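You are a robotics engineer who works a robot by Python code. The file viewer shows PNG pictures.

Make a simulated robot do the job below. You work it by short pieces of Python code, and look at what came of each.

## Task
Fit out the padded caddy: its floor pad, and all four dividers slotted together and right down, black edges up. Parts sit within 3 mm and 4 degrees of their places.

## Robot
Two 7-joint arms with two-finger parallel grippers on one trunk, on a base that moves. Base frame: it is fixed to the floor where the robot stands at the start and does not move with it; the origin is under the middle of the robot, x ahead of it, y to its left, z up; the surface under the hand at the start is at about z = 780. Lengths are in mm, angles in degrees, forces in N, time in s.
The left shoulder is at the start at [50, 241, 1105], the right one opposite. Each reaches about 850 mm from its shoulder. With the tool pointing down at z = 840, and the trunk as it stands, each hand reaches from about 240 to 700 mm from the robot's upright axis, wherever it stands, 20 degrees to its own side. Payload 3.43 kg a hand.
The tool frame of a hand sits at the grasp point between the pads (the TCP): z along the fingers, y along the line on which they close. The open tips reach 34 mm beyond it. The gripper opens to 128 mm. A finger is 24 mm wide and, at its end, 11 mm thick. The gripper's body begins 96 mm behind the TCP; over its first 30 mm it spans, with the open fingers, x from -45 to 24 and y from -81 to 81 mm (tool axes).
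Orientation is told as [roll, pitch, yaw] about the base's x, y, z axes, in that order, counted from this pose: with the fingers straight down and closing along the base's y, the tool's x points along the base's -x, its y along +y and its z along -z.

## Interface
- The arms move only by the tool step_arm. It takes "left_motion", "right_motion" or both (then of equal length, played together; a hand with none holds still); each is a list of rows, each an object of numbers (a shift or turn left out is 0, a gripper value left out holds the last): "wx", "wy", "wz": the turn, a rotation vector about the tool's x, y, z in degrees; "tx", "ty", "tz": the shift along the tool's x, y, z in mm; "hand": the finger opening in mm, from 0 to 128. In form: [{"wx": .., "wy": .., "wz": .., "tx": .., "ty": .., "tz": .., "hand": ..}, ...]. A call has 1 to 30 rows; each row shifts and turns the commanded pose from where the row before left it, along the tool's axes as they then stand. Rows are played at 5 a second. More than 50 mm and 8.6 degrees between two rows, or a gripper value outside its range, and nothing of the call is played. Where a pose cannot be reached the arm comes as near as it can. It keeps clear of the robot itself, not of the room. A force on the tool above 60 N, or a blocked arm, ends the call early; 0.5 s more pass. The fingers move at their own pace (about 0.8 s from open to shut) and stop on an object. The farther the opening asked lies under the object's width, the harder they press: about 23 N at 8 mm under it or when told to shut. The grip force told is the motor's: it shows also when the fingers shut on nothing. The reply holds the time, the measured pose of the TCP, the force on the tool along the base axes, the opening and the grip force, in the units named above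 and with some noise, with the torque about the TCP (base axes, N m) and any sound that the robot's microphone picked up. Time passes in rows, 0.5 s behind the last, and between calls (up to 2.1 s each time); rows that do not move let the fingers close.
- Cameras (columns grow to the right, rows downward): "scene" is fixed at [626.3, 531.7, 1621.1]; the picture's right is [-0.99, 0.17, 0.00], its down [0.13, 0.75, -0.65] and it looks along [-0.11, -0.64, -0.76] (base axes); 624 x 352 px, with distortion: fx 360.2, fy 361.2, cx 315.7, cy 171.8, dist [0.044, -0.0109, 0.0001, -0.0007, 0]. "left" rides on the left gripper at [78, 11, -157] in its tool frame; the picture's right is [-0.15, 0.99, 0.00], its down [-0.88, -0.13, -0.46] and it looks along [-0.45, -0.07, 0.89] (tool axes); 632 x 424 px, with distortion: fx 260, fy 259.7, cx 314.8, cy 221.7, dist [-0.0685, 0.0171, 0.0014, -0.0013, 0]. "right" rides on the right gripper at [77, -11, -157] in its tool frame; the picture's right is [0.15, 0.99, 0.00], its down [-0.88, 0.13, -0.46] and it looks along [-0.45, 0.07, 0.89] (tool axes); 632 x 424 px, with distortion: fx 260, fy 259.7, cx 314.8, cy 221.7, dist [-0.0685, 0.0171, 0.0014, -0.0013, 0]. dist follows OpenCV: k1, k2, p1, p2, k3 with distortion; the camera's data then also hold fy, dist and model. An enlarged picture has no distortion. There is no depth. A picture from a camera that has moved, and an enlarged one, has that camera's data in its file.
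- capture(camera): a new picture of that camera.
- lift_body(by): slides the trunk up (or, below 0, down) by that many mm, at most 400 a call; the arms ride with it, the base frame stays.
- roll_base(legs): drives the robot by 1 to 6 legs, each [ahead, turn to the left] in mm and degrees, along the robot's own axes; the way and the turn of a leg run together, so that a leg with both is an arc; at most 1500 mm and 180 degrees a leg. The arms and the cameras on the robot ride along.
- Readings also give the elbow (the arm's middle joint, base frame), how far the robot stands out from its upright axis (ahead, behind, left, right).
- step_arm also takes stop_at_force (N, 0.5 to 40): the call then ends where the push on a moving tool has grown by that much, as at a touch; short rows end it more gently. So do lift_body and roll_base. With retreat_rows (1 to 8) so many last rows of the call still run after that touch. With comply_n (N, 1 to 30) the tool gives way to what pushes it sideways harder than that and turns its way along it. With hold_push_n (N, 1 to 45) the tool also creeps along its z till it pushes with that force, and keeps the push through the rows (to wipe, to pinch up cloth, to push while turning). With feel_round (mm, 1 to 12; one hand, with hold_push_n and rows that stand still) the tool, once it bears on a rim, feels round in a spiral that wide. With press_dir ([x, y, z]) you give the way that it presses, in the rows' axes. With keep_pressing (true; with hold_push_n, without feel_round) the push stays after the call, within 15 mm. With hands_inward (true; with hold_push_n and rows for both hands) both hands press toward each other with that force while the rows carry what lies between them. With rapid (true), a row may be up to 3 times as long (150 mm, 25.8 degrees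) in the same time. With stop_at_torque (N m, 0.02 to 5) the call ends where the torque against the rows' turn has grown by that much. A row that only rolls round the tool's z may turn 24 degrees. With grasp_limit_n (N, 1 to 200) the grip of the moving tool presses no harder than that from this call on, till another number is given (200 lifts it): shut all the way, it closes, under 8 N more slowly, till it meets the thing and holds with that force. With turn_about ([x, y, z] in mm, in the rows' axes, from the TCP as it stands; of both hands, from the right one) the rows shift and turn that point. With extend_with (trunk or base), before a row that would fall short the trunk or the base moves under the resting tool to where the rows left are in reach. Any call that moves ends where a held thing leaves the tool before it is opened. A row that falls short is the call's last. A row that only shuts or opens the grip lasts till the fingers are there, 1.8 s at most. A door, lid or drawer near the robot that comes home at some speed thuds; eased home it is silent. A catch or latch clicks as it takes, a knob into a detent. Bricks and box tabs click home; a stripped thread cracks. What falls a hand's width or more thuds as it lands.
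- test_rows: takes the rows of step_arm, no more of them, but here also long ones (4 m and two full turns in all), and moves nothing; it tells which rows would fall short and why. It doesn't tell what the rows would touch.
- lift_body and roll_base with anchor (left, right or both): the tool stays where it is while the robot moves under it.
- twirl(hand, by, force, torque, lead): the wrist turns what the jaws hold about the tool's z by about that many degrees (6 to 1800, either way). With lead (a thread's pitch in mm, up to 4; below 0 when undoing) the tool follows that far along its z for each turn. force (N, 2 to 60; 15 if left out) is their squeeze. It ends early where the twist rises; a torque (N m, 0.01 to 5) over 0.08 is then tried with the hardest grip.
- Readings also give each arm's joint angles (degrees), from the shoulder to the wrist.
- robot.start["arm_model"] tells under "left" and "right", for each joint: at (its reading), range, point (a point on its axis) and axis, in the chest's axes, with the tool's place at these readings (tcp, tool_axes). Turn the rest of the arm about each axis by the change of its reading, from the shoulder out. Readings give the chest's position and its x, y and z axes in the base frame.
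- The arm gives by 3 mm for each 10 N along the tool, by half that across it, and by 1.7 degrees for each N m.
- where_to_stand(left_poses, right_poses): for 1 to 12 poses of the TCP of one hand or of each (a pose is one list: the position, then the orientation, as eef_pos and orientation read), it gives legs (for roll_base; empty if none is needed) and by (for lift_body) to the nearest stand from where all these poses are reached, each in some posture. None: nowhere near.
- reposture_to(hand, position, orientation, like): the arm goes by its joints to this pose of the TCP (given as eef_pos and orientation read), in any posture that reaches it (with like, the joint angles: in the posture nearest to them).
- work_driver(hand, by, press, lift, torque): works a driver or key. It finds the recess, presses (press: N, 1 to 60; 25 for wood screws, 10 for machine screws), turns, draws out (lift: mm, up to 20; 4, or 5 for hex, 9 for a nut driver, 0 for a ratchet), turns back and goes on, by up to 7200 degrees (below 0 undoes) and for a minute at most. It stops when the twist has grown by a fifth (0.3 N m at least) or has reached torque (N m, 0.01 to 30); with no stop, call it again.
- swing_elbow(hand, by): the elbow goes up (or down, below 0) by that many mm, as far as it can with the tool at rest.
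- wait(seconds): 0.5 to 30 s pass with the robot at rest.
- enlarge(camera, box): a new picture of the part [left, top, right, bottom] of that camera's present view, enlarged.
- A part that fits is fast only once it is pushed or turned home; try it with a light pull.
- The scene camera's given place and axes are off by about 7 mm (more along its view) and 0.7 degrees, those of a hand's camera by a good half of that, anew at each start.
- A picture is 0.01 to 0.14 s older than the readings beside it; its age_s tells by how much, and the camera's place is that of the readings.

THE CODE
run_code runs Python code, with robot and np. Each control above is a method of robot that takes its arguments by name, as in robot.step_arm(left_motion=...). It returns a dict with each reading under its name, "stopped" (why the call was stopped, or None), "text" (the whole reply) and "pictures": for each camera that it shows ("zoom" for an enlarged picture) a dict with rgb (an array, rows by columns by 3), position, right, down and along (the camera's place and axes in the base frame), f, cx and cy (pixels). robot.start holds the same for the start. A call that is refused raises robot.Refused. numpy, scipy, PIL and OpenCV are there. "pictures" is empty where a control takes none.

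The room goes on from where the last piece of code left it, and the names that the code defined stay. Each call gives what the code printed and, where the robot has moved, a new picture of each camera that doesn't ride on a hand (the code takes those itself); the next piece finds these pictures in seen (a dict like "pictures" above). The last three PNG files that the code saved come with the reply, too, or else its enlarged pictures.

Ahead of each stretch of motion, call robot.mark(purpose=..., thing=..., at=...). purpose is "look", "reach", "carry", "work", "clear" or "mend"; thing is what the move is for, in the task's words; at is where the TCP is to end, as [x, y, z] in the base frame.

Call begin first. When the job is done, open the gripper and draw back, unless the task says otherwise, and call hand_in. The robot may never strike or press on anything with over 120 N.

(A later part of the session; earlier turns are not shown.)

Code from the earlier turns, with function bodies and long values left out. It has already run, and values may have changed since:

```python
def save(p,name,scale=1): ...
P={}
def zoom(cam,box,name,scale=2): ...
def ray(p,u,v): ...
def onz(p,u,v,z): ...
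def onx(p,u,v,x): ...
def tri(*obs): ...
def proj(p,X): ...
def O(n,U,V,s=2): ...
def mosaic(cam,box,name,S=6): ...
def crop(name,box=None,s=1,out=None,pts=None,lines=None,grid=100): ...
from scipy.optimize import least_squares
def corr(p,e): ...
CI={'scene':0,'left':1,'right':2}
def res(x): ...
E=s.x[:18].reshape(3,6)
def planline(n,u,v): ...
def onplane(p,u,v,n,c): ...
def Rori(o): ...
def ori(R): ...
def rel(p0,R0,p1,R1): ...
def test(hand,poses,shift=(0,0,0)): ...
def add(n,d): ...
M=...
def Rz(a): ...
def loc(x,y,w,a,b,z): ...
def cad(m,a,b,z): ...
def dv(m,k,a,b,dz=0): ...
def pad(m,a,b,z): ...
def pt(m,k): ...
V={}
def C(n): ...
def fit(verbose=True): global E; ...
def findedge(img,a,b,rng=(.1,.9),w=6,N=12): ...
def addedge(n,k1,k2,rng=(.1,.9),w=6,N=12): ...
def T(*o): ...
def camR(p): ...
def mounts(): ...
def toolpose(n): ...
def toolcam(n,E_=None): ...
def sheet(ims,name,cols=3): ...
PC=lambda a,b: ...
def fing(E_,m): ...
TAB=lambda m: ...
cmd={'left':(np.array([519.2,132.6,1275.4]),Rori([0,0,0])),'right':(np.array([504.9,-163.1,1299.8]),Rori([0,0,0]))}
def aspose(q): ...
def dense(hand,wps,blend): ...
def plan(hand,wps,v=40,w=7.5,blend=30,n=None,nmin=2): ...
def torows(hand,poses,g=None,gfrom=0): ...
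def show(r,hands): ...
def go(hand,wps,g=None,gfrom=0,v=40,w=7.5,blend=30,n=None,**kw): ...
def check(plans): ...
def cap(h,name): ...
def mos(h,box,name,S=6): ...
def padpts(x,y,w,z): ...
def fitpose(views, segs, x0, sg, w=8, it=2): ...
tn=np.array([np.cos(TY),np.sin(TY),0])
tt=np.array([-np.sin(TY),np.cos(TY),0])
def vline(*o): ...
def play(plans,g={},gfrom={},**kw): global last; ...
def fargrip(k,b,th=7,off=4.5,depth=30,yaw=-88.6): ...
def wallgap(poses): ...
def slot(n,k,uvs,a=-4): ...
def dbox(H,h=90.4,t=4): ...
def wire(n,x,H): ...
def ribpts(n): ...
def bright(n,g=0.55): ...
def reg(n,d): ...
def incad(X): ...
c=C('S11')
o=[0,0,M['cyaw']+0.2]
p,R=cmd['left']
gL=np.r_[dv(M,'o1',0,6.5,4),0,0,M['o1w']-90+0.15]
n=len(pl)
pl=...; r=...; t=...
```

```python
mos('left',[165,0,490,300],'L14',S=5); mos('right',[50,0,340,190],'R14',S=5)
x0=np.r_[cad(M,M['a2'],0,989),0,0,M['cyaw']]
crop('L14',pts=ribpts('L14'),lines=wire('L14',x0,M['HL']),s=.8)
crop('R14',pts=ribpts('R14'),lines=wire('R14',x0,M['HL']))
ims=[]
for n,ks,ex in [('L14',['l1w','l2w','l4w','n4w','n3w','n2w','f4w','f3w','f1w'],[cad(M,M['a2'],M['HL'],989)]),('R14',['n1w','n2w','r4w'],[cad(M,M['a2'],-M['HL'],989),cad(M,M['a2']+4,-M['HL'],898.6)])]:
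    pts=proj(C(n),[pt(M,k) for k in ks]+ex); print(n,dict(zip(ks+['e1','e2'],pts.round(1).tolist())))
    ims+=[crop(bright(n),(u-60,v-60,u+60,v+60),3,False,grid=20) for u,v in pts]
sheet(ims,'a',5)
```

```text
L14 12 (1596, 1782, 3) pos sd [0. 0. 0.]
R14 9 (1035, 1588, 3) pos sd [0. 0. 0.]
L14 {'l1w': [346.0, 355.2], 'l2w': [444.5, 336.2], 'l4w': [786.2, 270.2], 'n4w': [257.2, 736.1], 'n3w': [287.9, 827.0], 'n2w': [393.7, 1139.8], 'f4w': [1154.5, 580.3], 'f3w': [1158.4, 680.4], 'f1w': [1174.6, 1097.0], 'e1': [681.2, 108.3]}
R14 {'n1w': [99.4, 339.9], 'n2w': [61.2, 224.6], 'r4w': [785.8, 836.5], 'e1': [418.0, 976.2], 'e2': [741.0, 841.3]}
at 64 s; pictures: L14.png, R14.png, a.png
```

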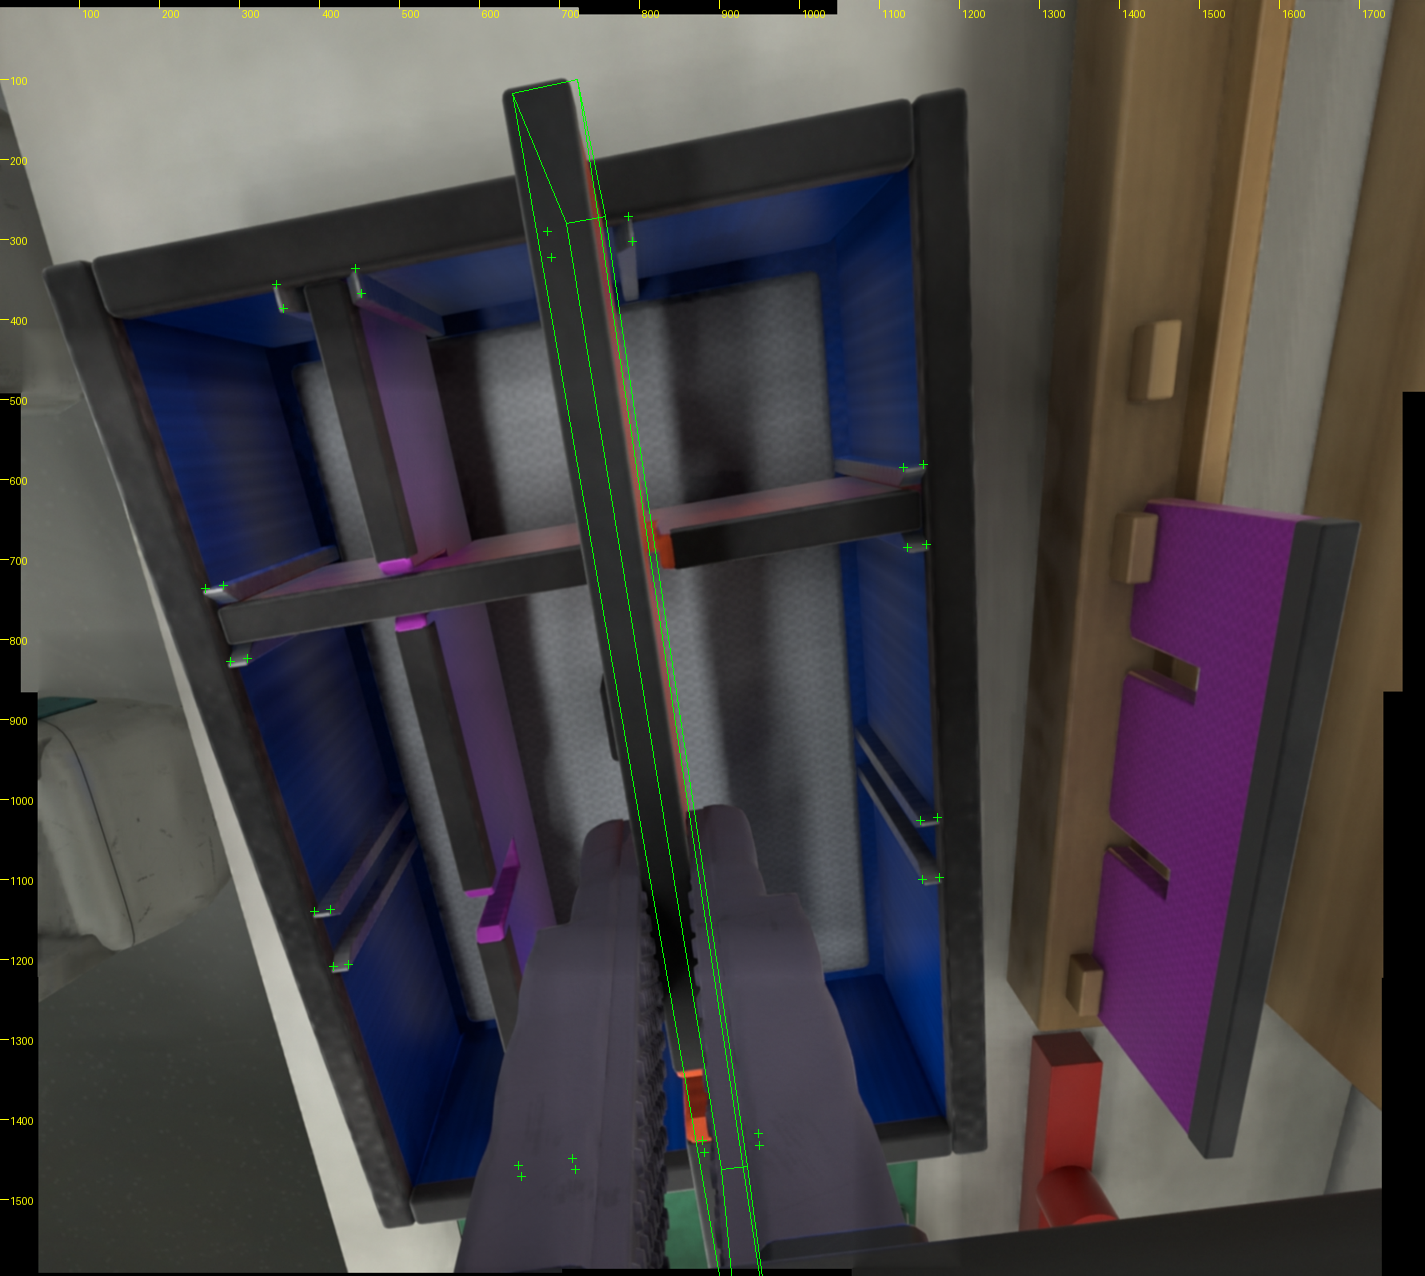

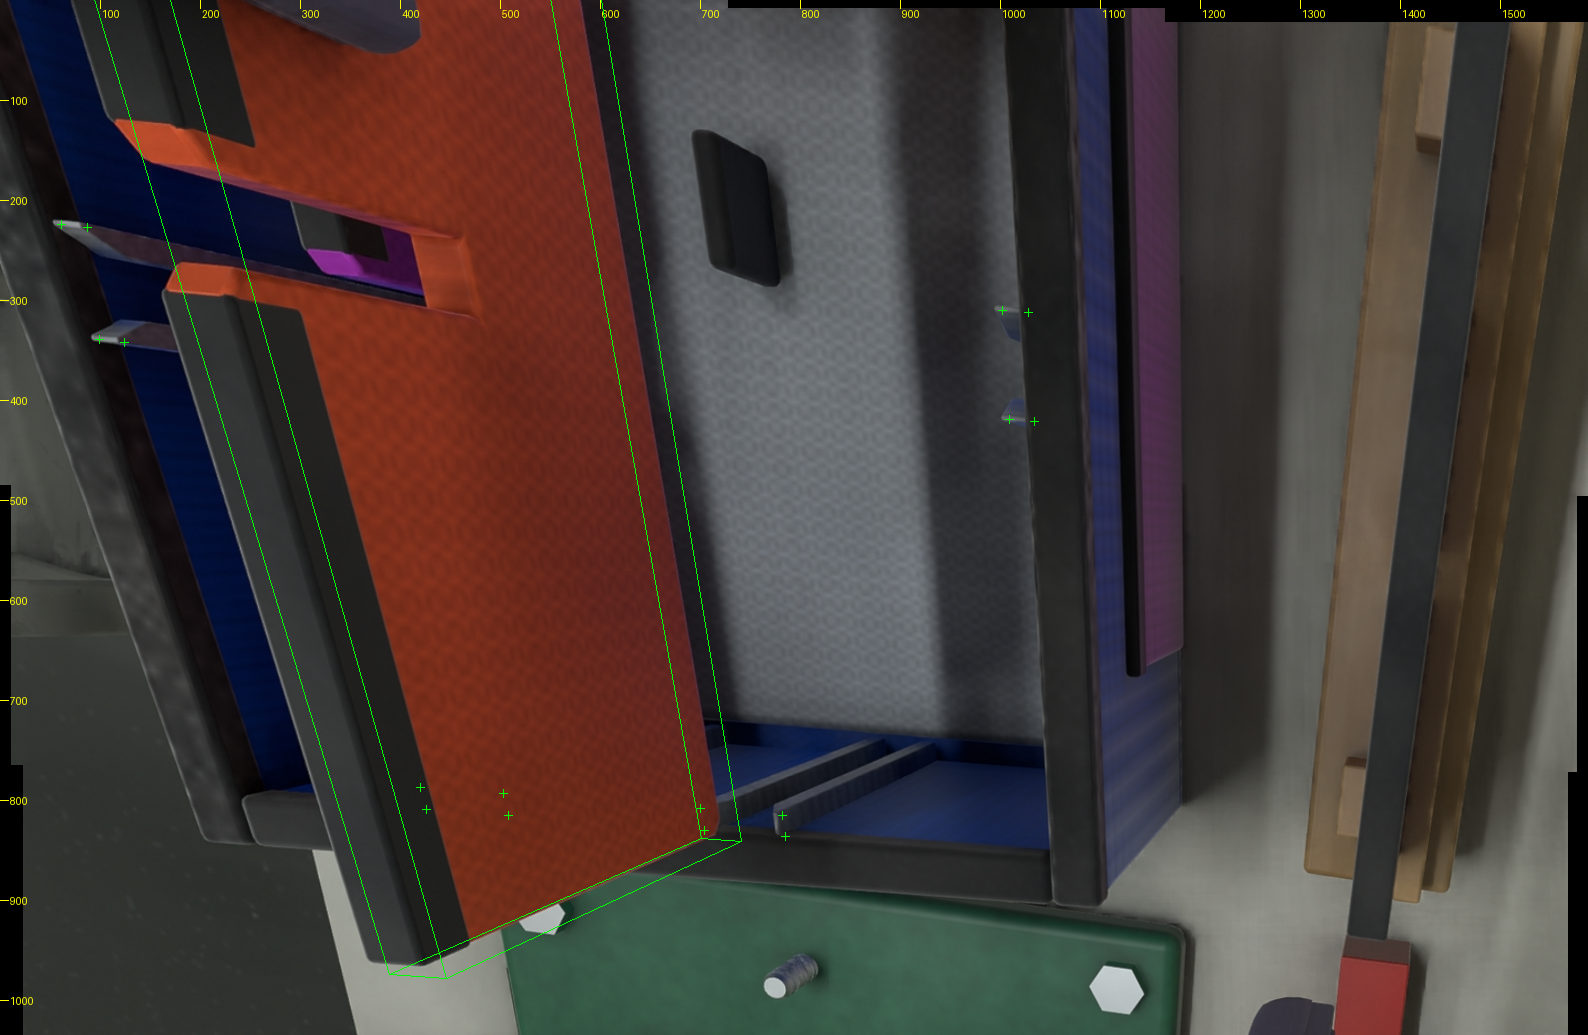

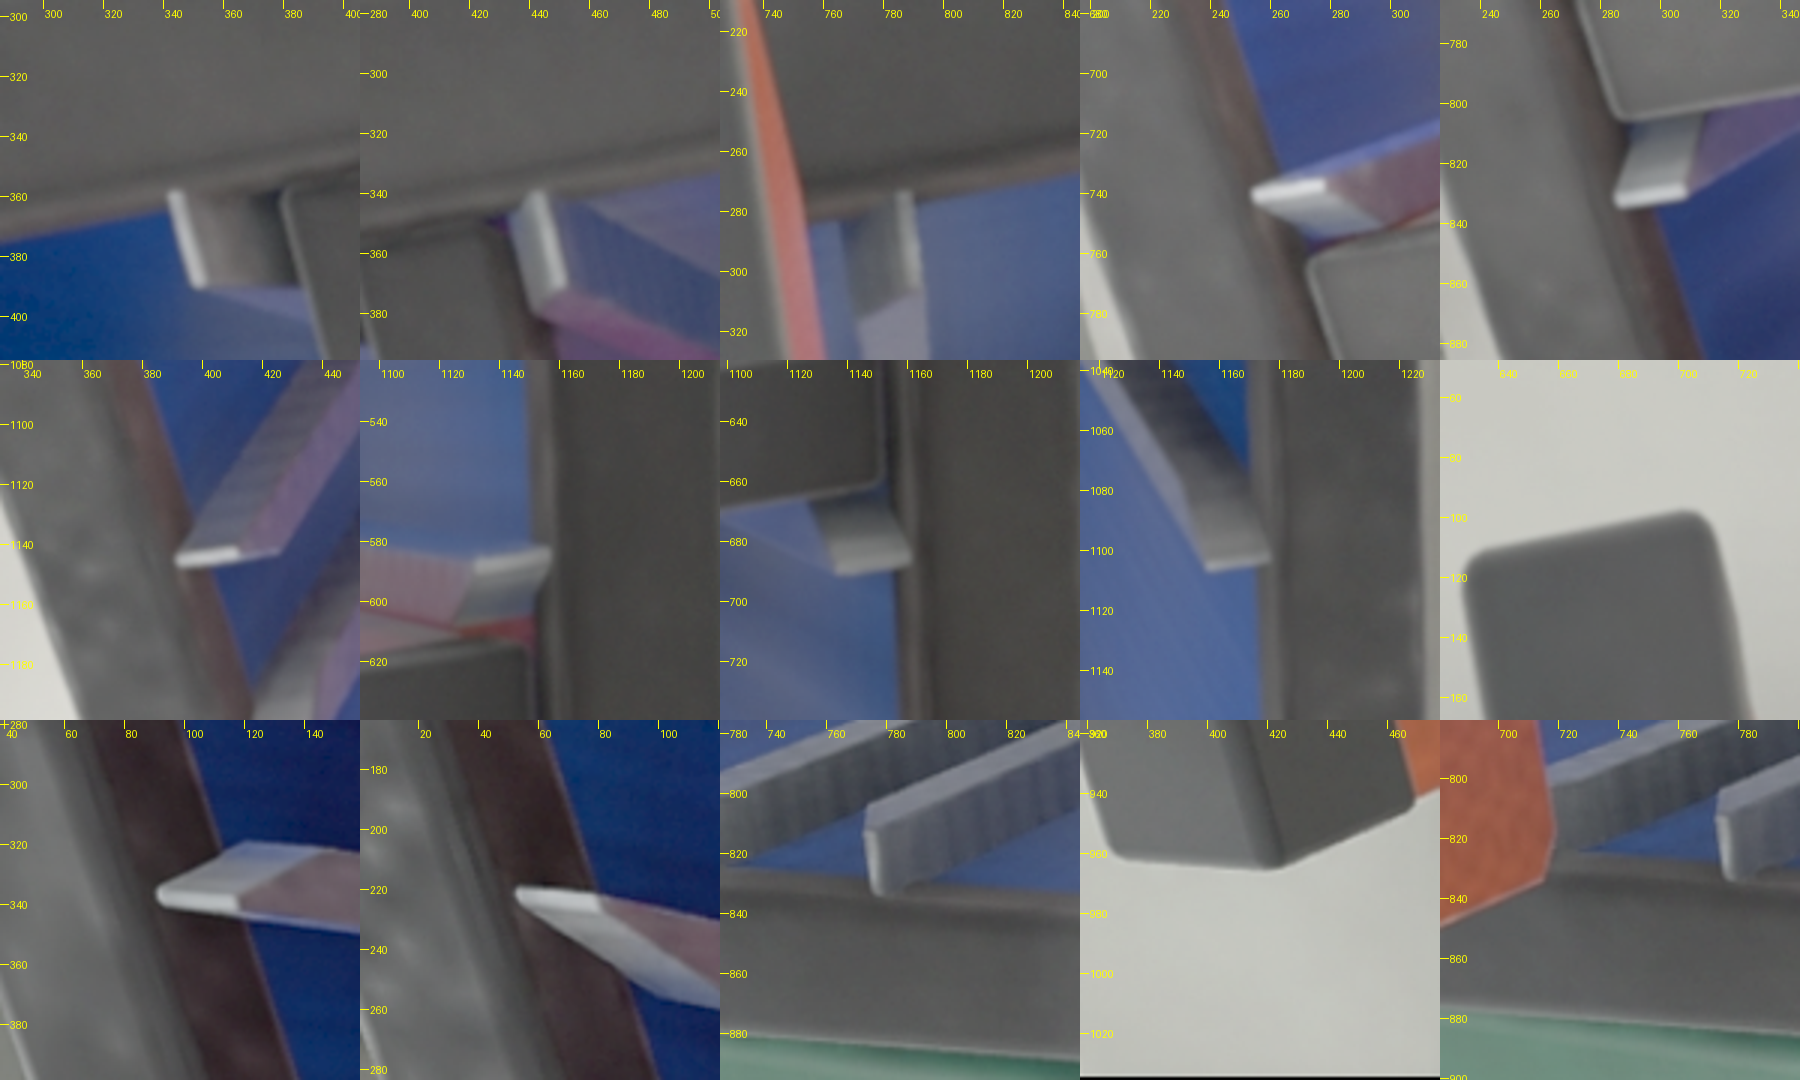

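```python
reg('L14',dict(l1w=(344,358.5),l1=(352,390),l2w=(443,339.5),l2=(450,371),l4w=(787,273.5),n4w=(255,740.5),n4=(278,737),n3w=(285.5,832),n2w=(391.5,1145.5),f4w=(1157,584),f3w=(1161,685),f1w=(1176.5,1102)))
reg('R14',dict(n1w=(91.5,337),n1=(117.5,339.5),n2w=(53,221.5),n2=(80,224.5),r4w=(777.5,833.5),r4=(774.5,812.5),f2=(994,307.5),f1=(1002,418)))
c=C('L14')
print('LO +end top',incad(onz(c,627,112,989)),incad(onz(c,710,96,989)),'want',M['a2'],M['HL'])
print('LO +end bottom',incad(onz(c,753,272,901)))
print('SO slot edge',incad(onz(c,845,711,885.5)),'SO ends',incad(onz(c,286,806,885.5)),incad(onz(c,1153,662,885.5)))
c=C('R14')
print('LO -end top',incad(onz(c,368,962,989)),incad(onz(c,424,966,989)),'bottom',incad(onz(c,720,831,898.6)))
X_,e_=T(('L14',866,1427),('R14',163,291)); print('slot corner',incad(X_),e_)
```

```text
L14 [-0.14 -1.17  1.18  0.02  0.01  0.02] rms 0.38
R14 [ 1.7   0.64 -0.32  0.02  0.02 -0.04] rms 0.39
LO +end top [ 13.   119.23 989.  ] [ 20.99 119.17 989.  ] want 18.05040393600246 118.48235796663938
LO +end bottom [ 21.4  118.41 901.  ]
SO slot edge [ 26.    50.79 885.5 ] SO ends [-83.83  50.77 885.5 ] [ 83.8   50.22 885.5 ]
LO -end top [  12.83 -117.4   989.  ] [  20.69 -117.4   989.  ] bottom [  19.6  -117.13  898.6 ]
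slot corner [ 13.34 -37.02 988.9 ] [0.3, 0.3]
at 64 s; pictures: none, as the robot has not moved
```

```python
p=cmd['left'][0]+Rz(M['cyaw'])@[1.2,-0.9,0]; o=[0,0,M['cyaw']-90+0.3]
pl=plan('left',[[p[0],p[1],989,*o],[p[0],p[1],882,*o]],v=5,blend=2); print(len(pl))
r=play({'left':pl},stop_at_force=8)
cap('left','l15');cap('right','r15')
```

```text
25
left t 69.6 pos [521.0, -33.6, 888.3] ori [0.2, -0.1, -84.2] | cmd [520.2 -32.1 888.3] [  0.     0.   -84.24] | F [0.7, -0.1, 1.3] M [-0.06, -0.01, -0.02] w 7.2 gf 22.4 J [96.4, 5.9, -106.5, 103.4, 92.5, -73.2, 11.9] chest [170.5, -0.7, 1182.1]
STOPPED stopped in row 25 (left hand): the force on the tool changed by as much as was asked; the commanded pose now lies on the row's line, as far along as the tool got
  >> ["left joints allow a turn about the tool's z of: [180.0, -160.0]", "stopped in row 25 (left hand): the force on the tool changed by as much as was asked; the commanded pose now lies on the row's line, as far along as the tool got"]
at 70 s; pictures: scene, l15.png, r15.png
```

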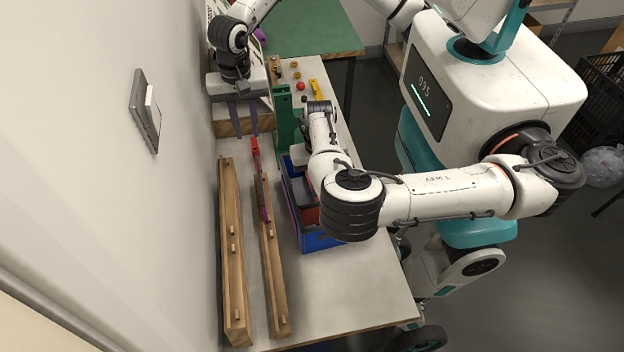

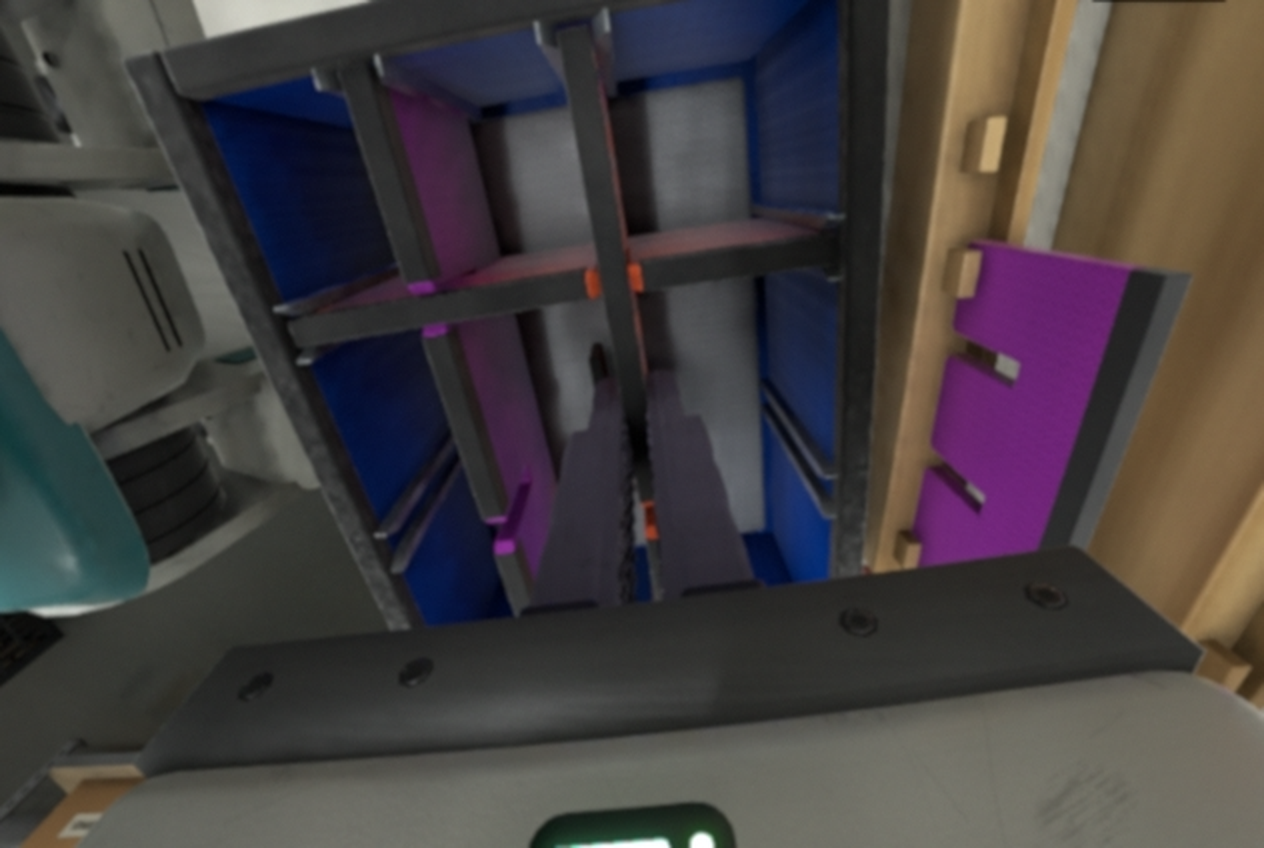

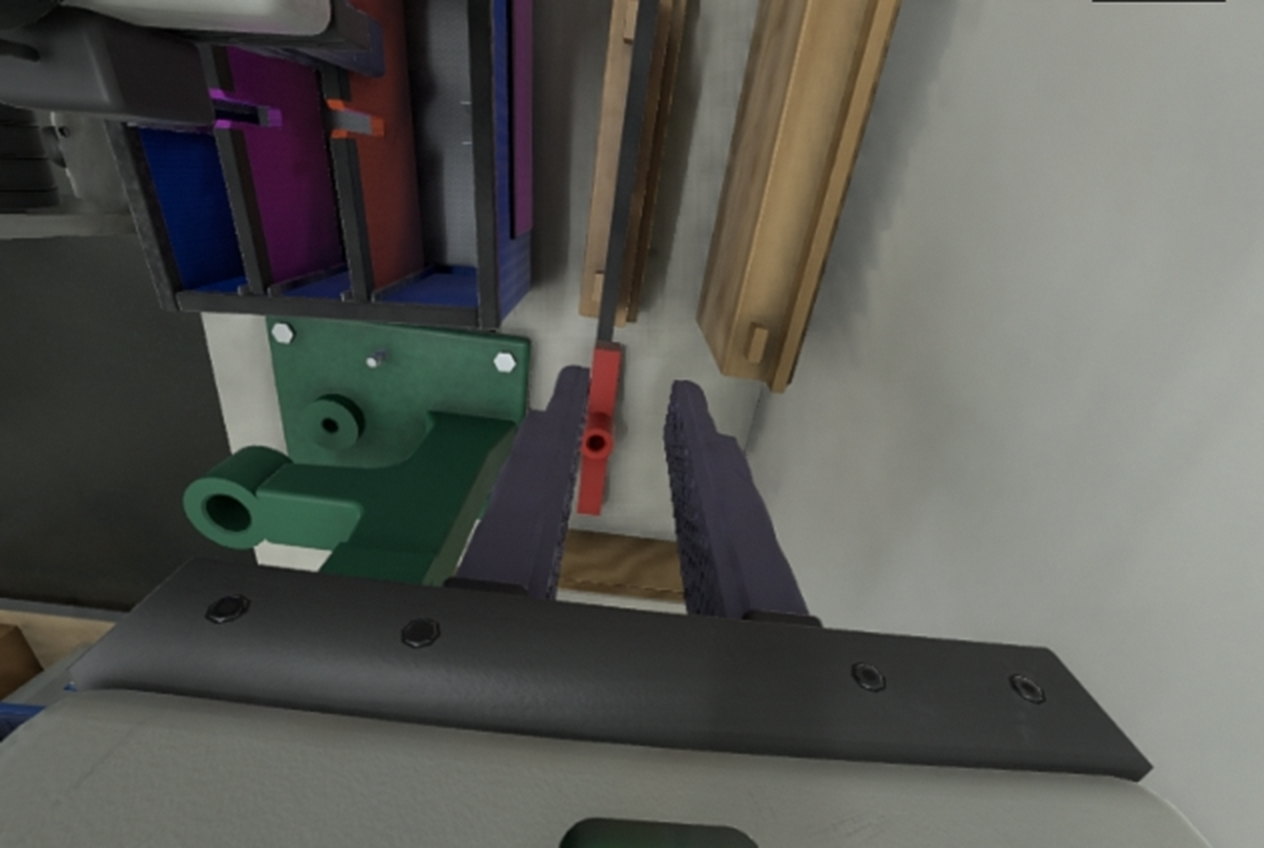

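```python
p,R=cmd['left']
pl=[cmd['left']]*3+plan('left',[(p+[0,0,95],R),(np.array([440,230,1060.]),R)],v=42,blend=50)
t=robot.test_rows(left_motion=torows('left',pl))['text']; print(t,len(pl)); assert t.startswith('every')
robot.mark(purpose='clear',thing='long orange divider',at=[440,230,1060])
r=play({'left':pl},{'left':32}); assert not r['stopped']
gB=np.r_[dv(M,'pB',0,7,4),0,0,M['pBw']-90]
pr=plan('right',[gB+[0,0,66,0,0,0],gB],v=22,blend=24)
t=robot.test_rows(right_motion=torows('right',pr))['text']; print(t,len(pr)); assert t.startswith('every')
robot.mark(purpose='reach',thing='short purple divider',at=[float(v) for v in gB[:3]])
n=len(pr)
r=play({'right':pr+[pr[-1]]*4},{'right':0},{'right':n+1}); rgB=r
cap('right','r16')
if not r['stopped'] and 5<r['right_width']<9 and np.linalg.norm(r['right_contact_force'])<8:
    bg=tt@((np.array(r['right_eef_pos'])+toolpose('r16')[0])/2-dv(M,'pB',0,0)); print('gripped at b',bg)
    tg=cad(M,-bg,M['b1'],993); Rt=Rori([0,0,M['cyaw']])
    pr=plan('right',[gB+[0,0,124,0,0,0],(tg+[0,0,29],Rt),(tg,Rt)],v=32,blend=[16,18])
    t=robot.test_rows(right_motion=torows('right',pr))['text']; print(t,len(pr))
    DV=np.array([[x,0,95] for x in(-91,77)])
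    print([(round(((q+DV@R_.T)@tn).max()),round(q[2]-95)) for q,R_ in pr])
    if t.startswith('every'):
        robot.mark(purpose='carry',thing='short purple divider',at=[float(tg[0]),float(tg[1]),890])
        r=play({'right':pr})
        cap('left','l17');cap('right','r17')
```

```text
every row is in reach 14
left t 73.3 pos [440.9, 228.3, 1060.5] ori [0.2, -0.2, -84.3] | cmd [ 440.  230. 1060.] [  0.     0.   -84.24] | F [1.2, 0.4, -0.2] M [-0.01, 0.0, -0.01] w 32.1 gf 0.1 J [116.7, 65.1, -88.7, 140.1, 116.7, -97.3, -7.4] chest [170.7, -0.8, 1181.7]
  >> ["left joints allow a turn about the tool's z of: [170.0, -180.0]"]
every row is in reach 10
right t 76.8 pos [665.5, -57.3, 914.3] ori [0.0, -0.1, -88.6] | cmd [664.3 -58.9 913.9] [  0.     0.   -88.64] | F [0.1, 0.5, 0.5] M [0.0, -0.06, 0.01] w 7.1 gf 22.9 J [111.8, 9.8, -128.1, 83.8, -61.6, 61.3, -32.2] chest [170.9, 0.7, 1182.6]
  >> ["right joints allow a turn about the tool's z of: [210.0, -140.0]"]
gripped at b 8.46756976094466
every row is in reach 19
[(663, 829), (663, 850), (663, 881), (663, 913), (662, 939), (660, 941), (659, 940), (656, 939), (653, 937), (650, 936), (645, 935), (639, 934), (633, 933), (624, 931), (615, 930), (604, 929), (591, 924), (585, 908), (585, 898)]
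right t 81.1 pos [497.5, -69.8, 993.2] ori [0.1, -0.3, 5.5] | cmd [495.9 -69.  993. ] [0.   0.   5.46] | F [-0.4, 0.1, 0.9] M [0.03, -0.04, 0.0] w 7.1 gf 22.8 J [120.2, 24.7, -110.3, 122.7, -69.8, 70.5, -95.9] chest [170.8, 0.8, 1182.6]
  >> ["right joints allow a turn about the tool's z of: [310.0, -80.0]"]
at 81 s; pictures: scene, r16.png, l17.png, r17.png
```

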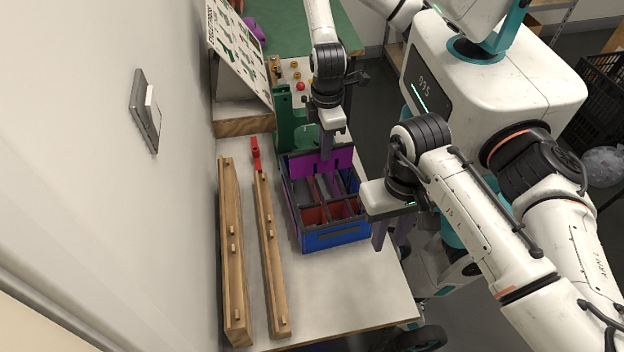

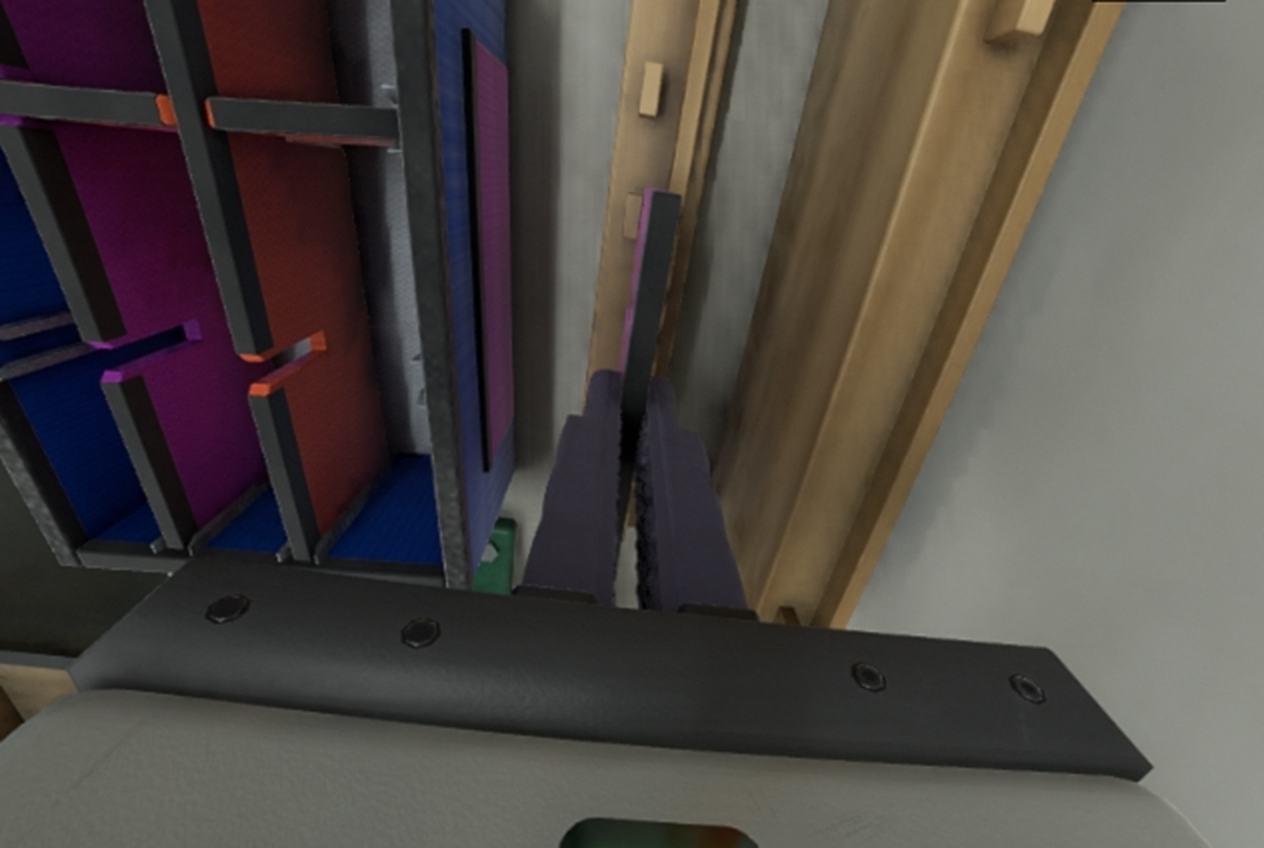

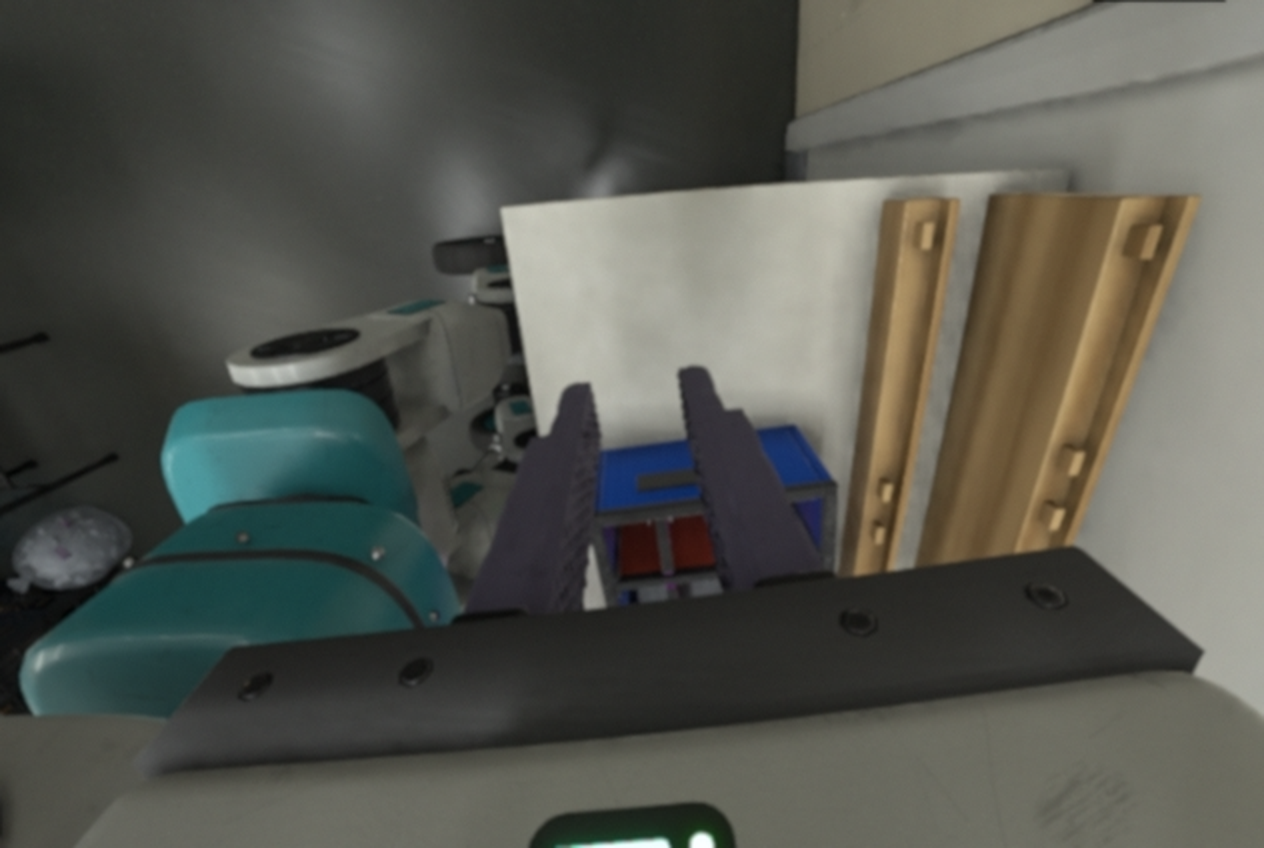

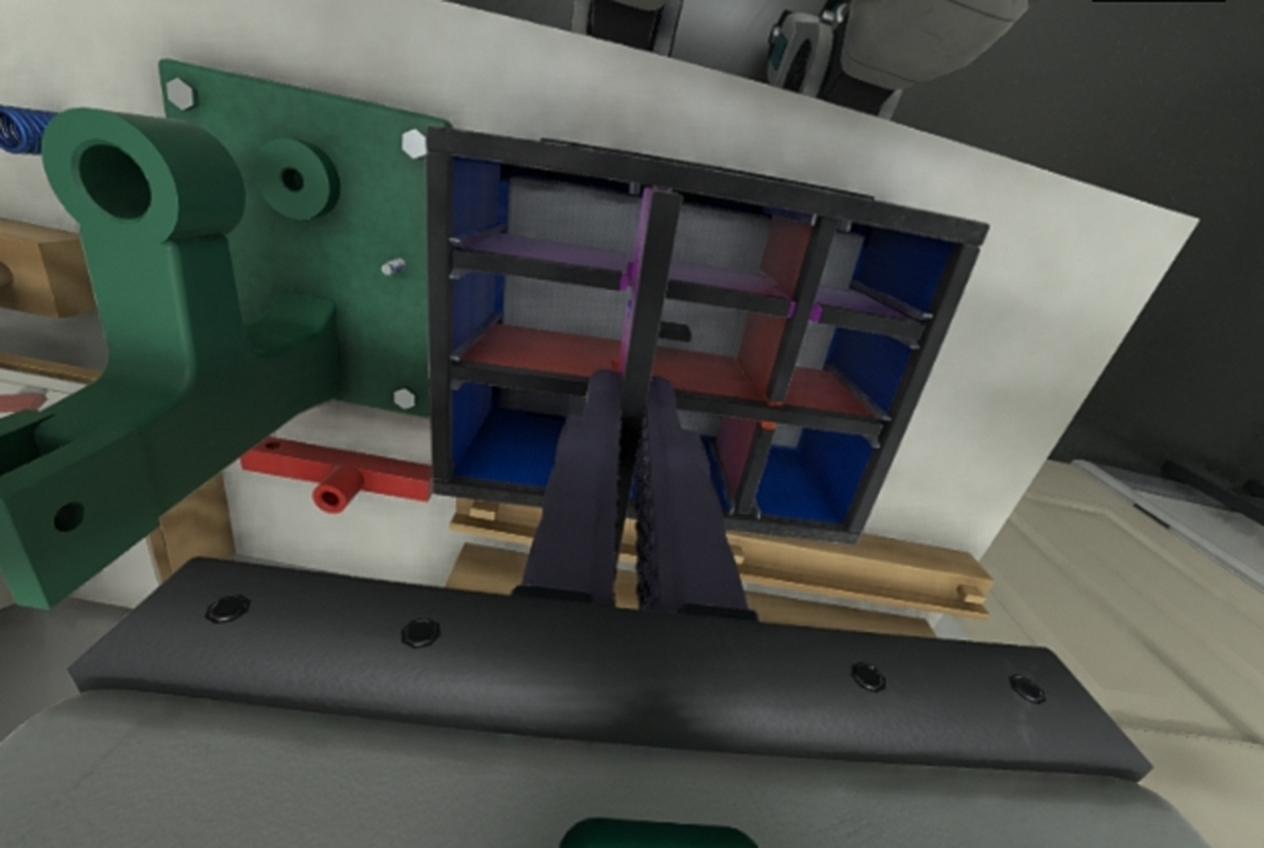

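```python
mos('right',[205,55,500,280],'R17',S=5); mosaic('scene',[275,135,380,250],'S17')
x0=np.r_[cad(M,0,M['b1'],989),0,0,M['cyaw']+90]
crop('R17',pts=ribpts('R17'),lines=wire('R17',x0,M['HS']))
crop('S17',s=2,pts=ribpts('S17'),lines=wire('S17',x0,M['HS']),grid=50)
ims=[]
for n,ks,ex in [('R17',['n1','n4','r1w','r2w','r3w','r4w','l1w','l2w','l4w','f4w'],[cad(M,-M['HS'],M['b1'],989),cad(M,M['a1'],M['b1']-8,885.5)]),('S17',[],[cad(M,M['HS']-10,M['b1'],899),cad(M,-M['HS']+10,M['b1'],899)])]:
    pts=proj(C(n),[pt(M,k) for k in ks]+ex); print(n,dict(zip(ks+['e1','e2'],pts.round(1).tolist())))
    ims+=[crop(bright(n),(u-60,v-60,u+60,v+60),3,False,grid=20) for u,v in pts]
sheet(ims,'a',5)
```

```text
R17 9 (1188, 1580, 3) pos sd [0. 0. 0.]
S17 6 (686, 634, 3) pos sd [0. 0. 0.]
R17 {'n1': [584.9, 254.5], 'n4': [1137.8, 346.4], 'r1w': [124.2, 370.7], 'r2w': [125.4, 466.0], 'r3w': [128.1, 670.9], 'r4w': [129.0, 748.4], 'l1w': [1355.7, 563.0], 'l2w': [1320.3, 646.5], 'l4w': [1214.8, 896.3], 'f4w': [903.6, 1076.2], 'e1': [670.1, 259.6], 'e2': [556.9, 482.6]}
S17 {'e1': [116.5, 255.5], 'e2': [436.6, 186.9]}
at 81 s; pictures: R17.png, S17.png, a.png
```

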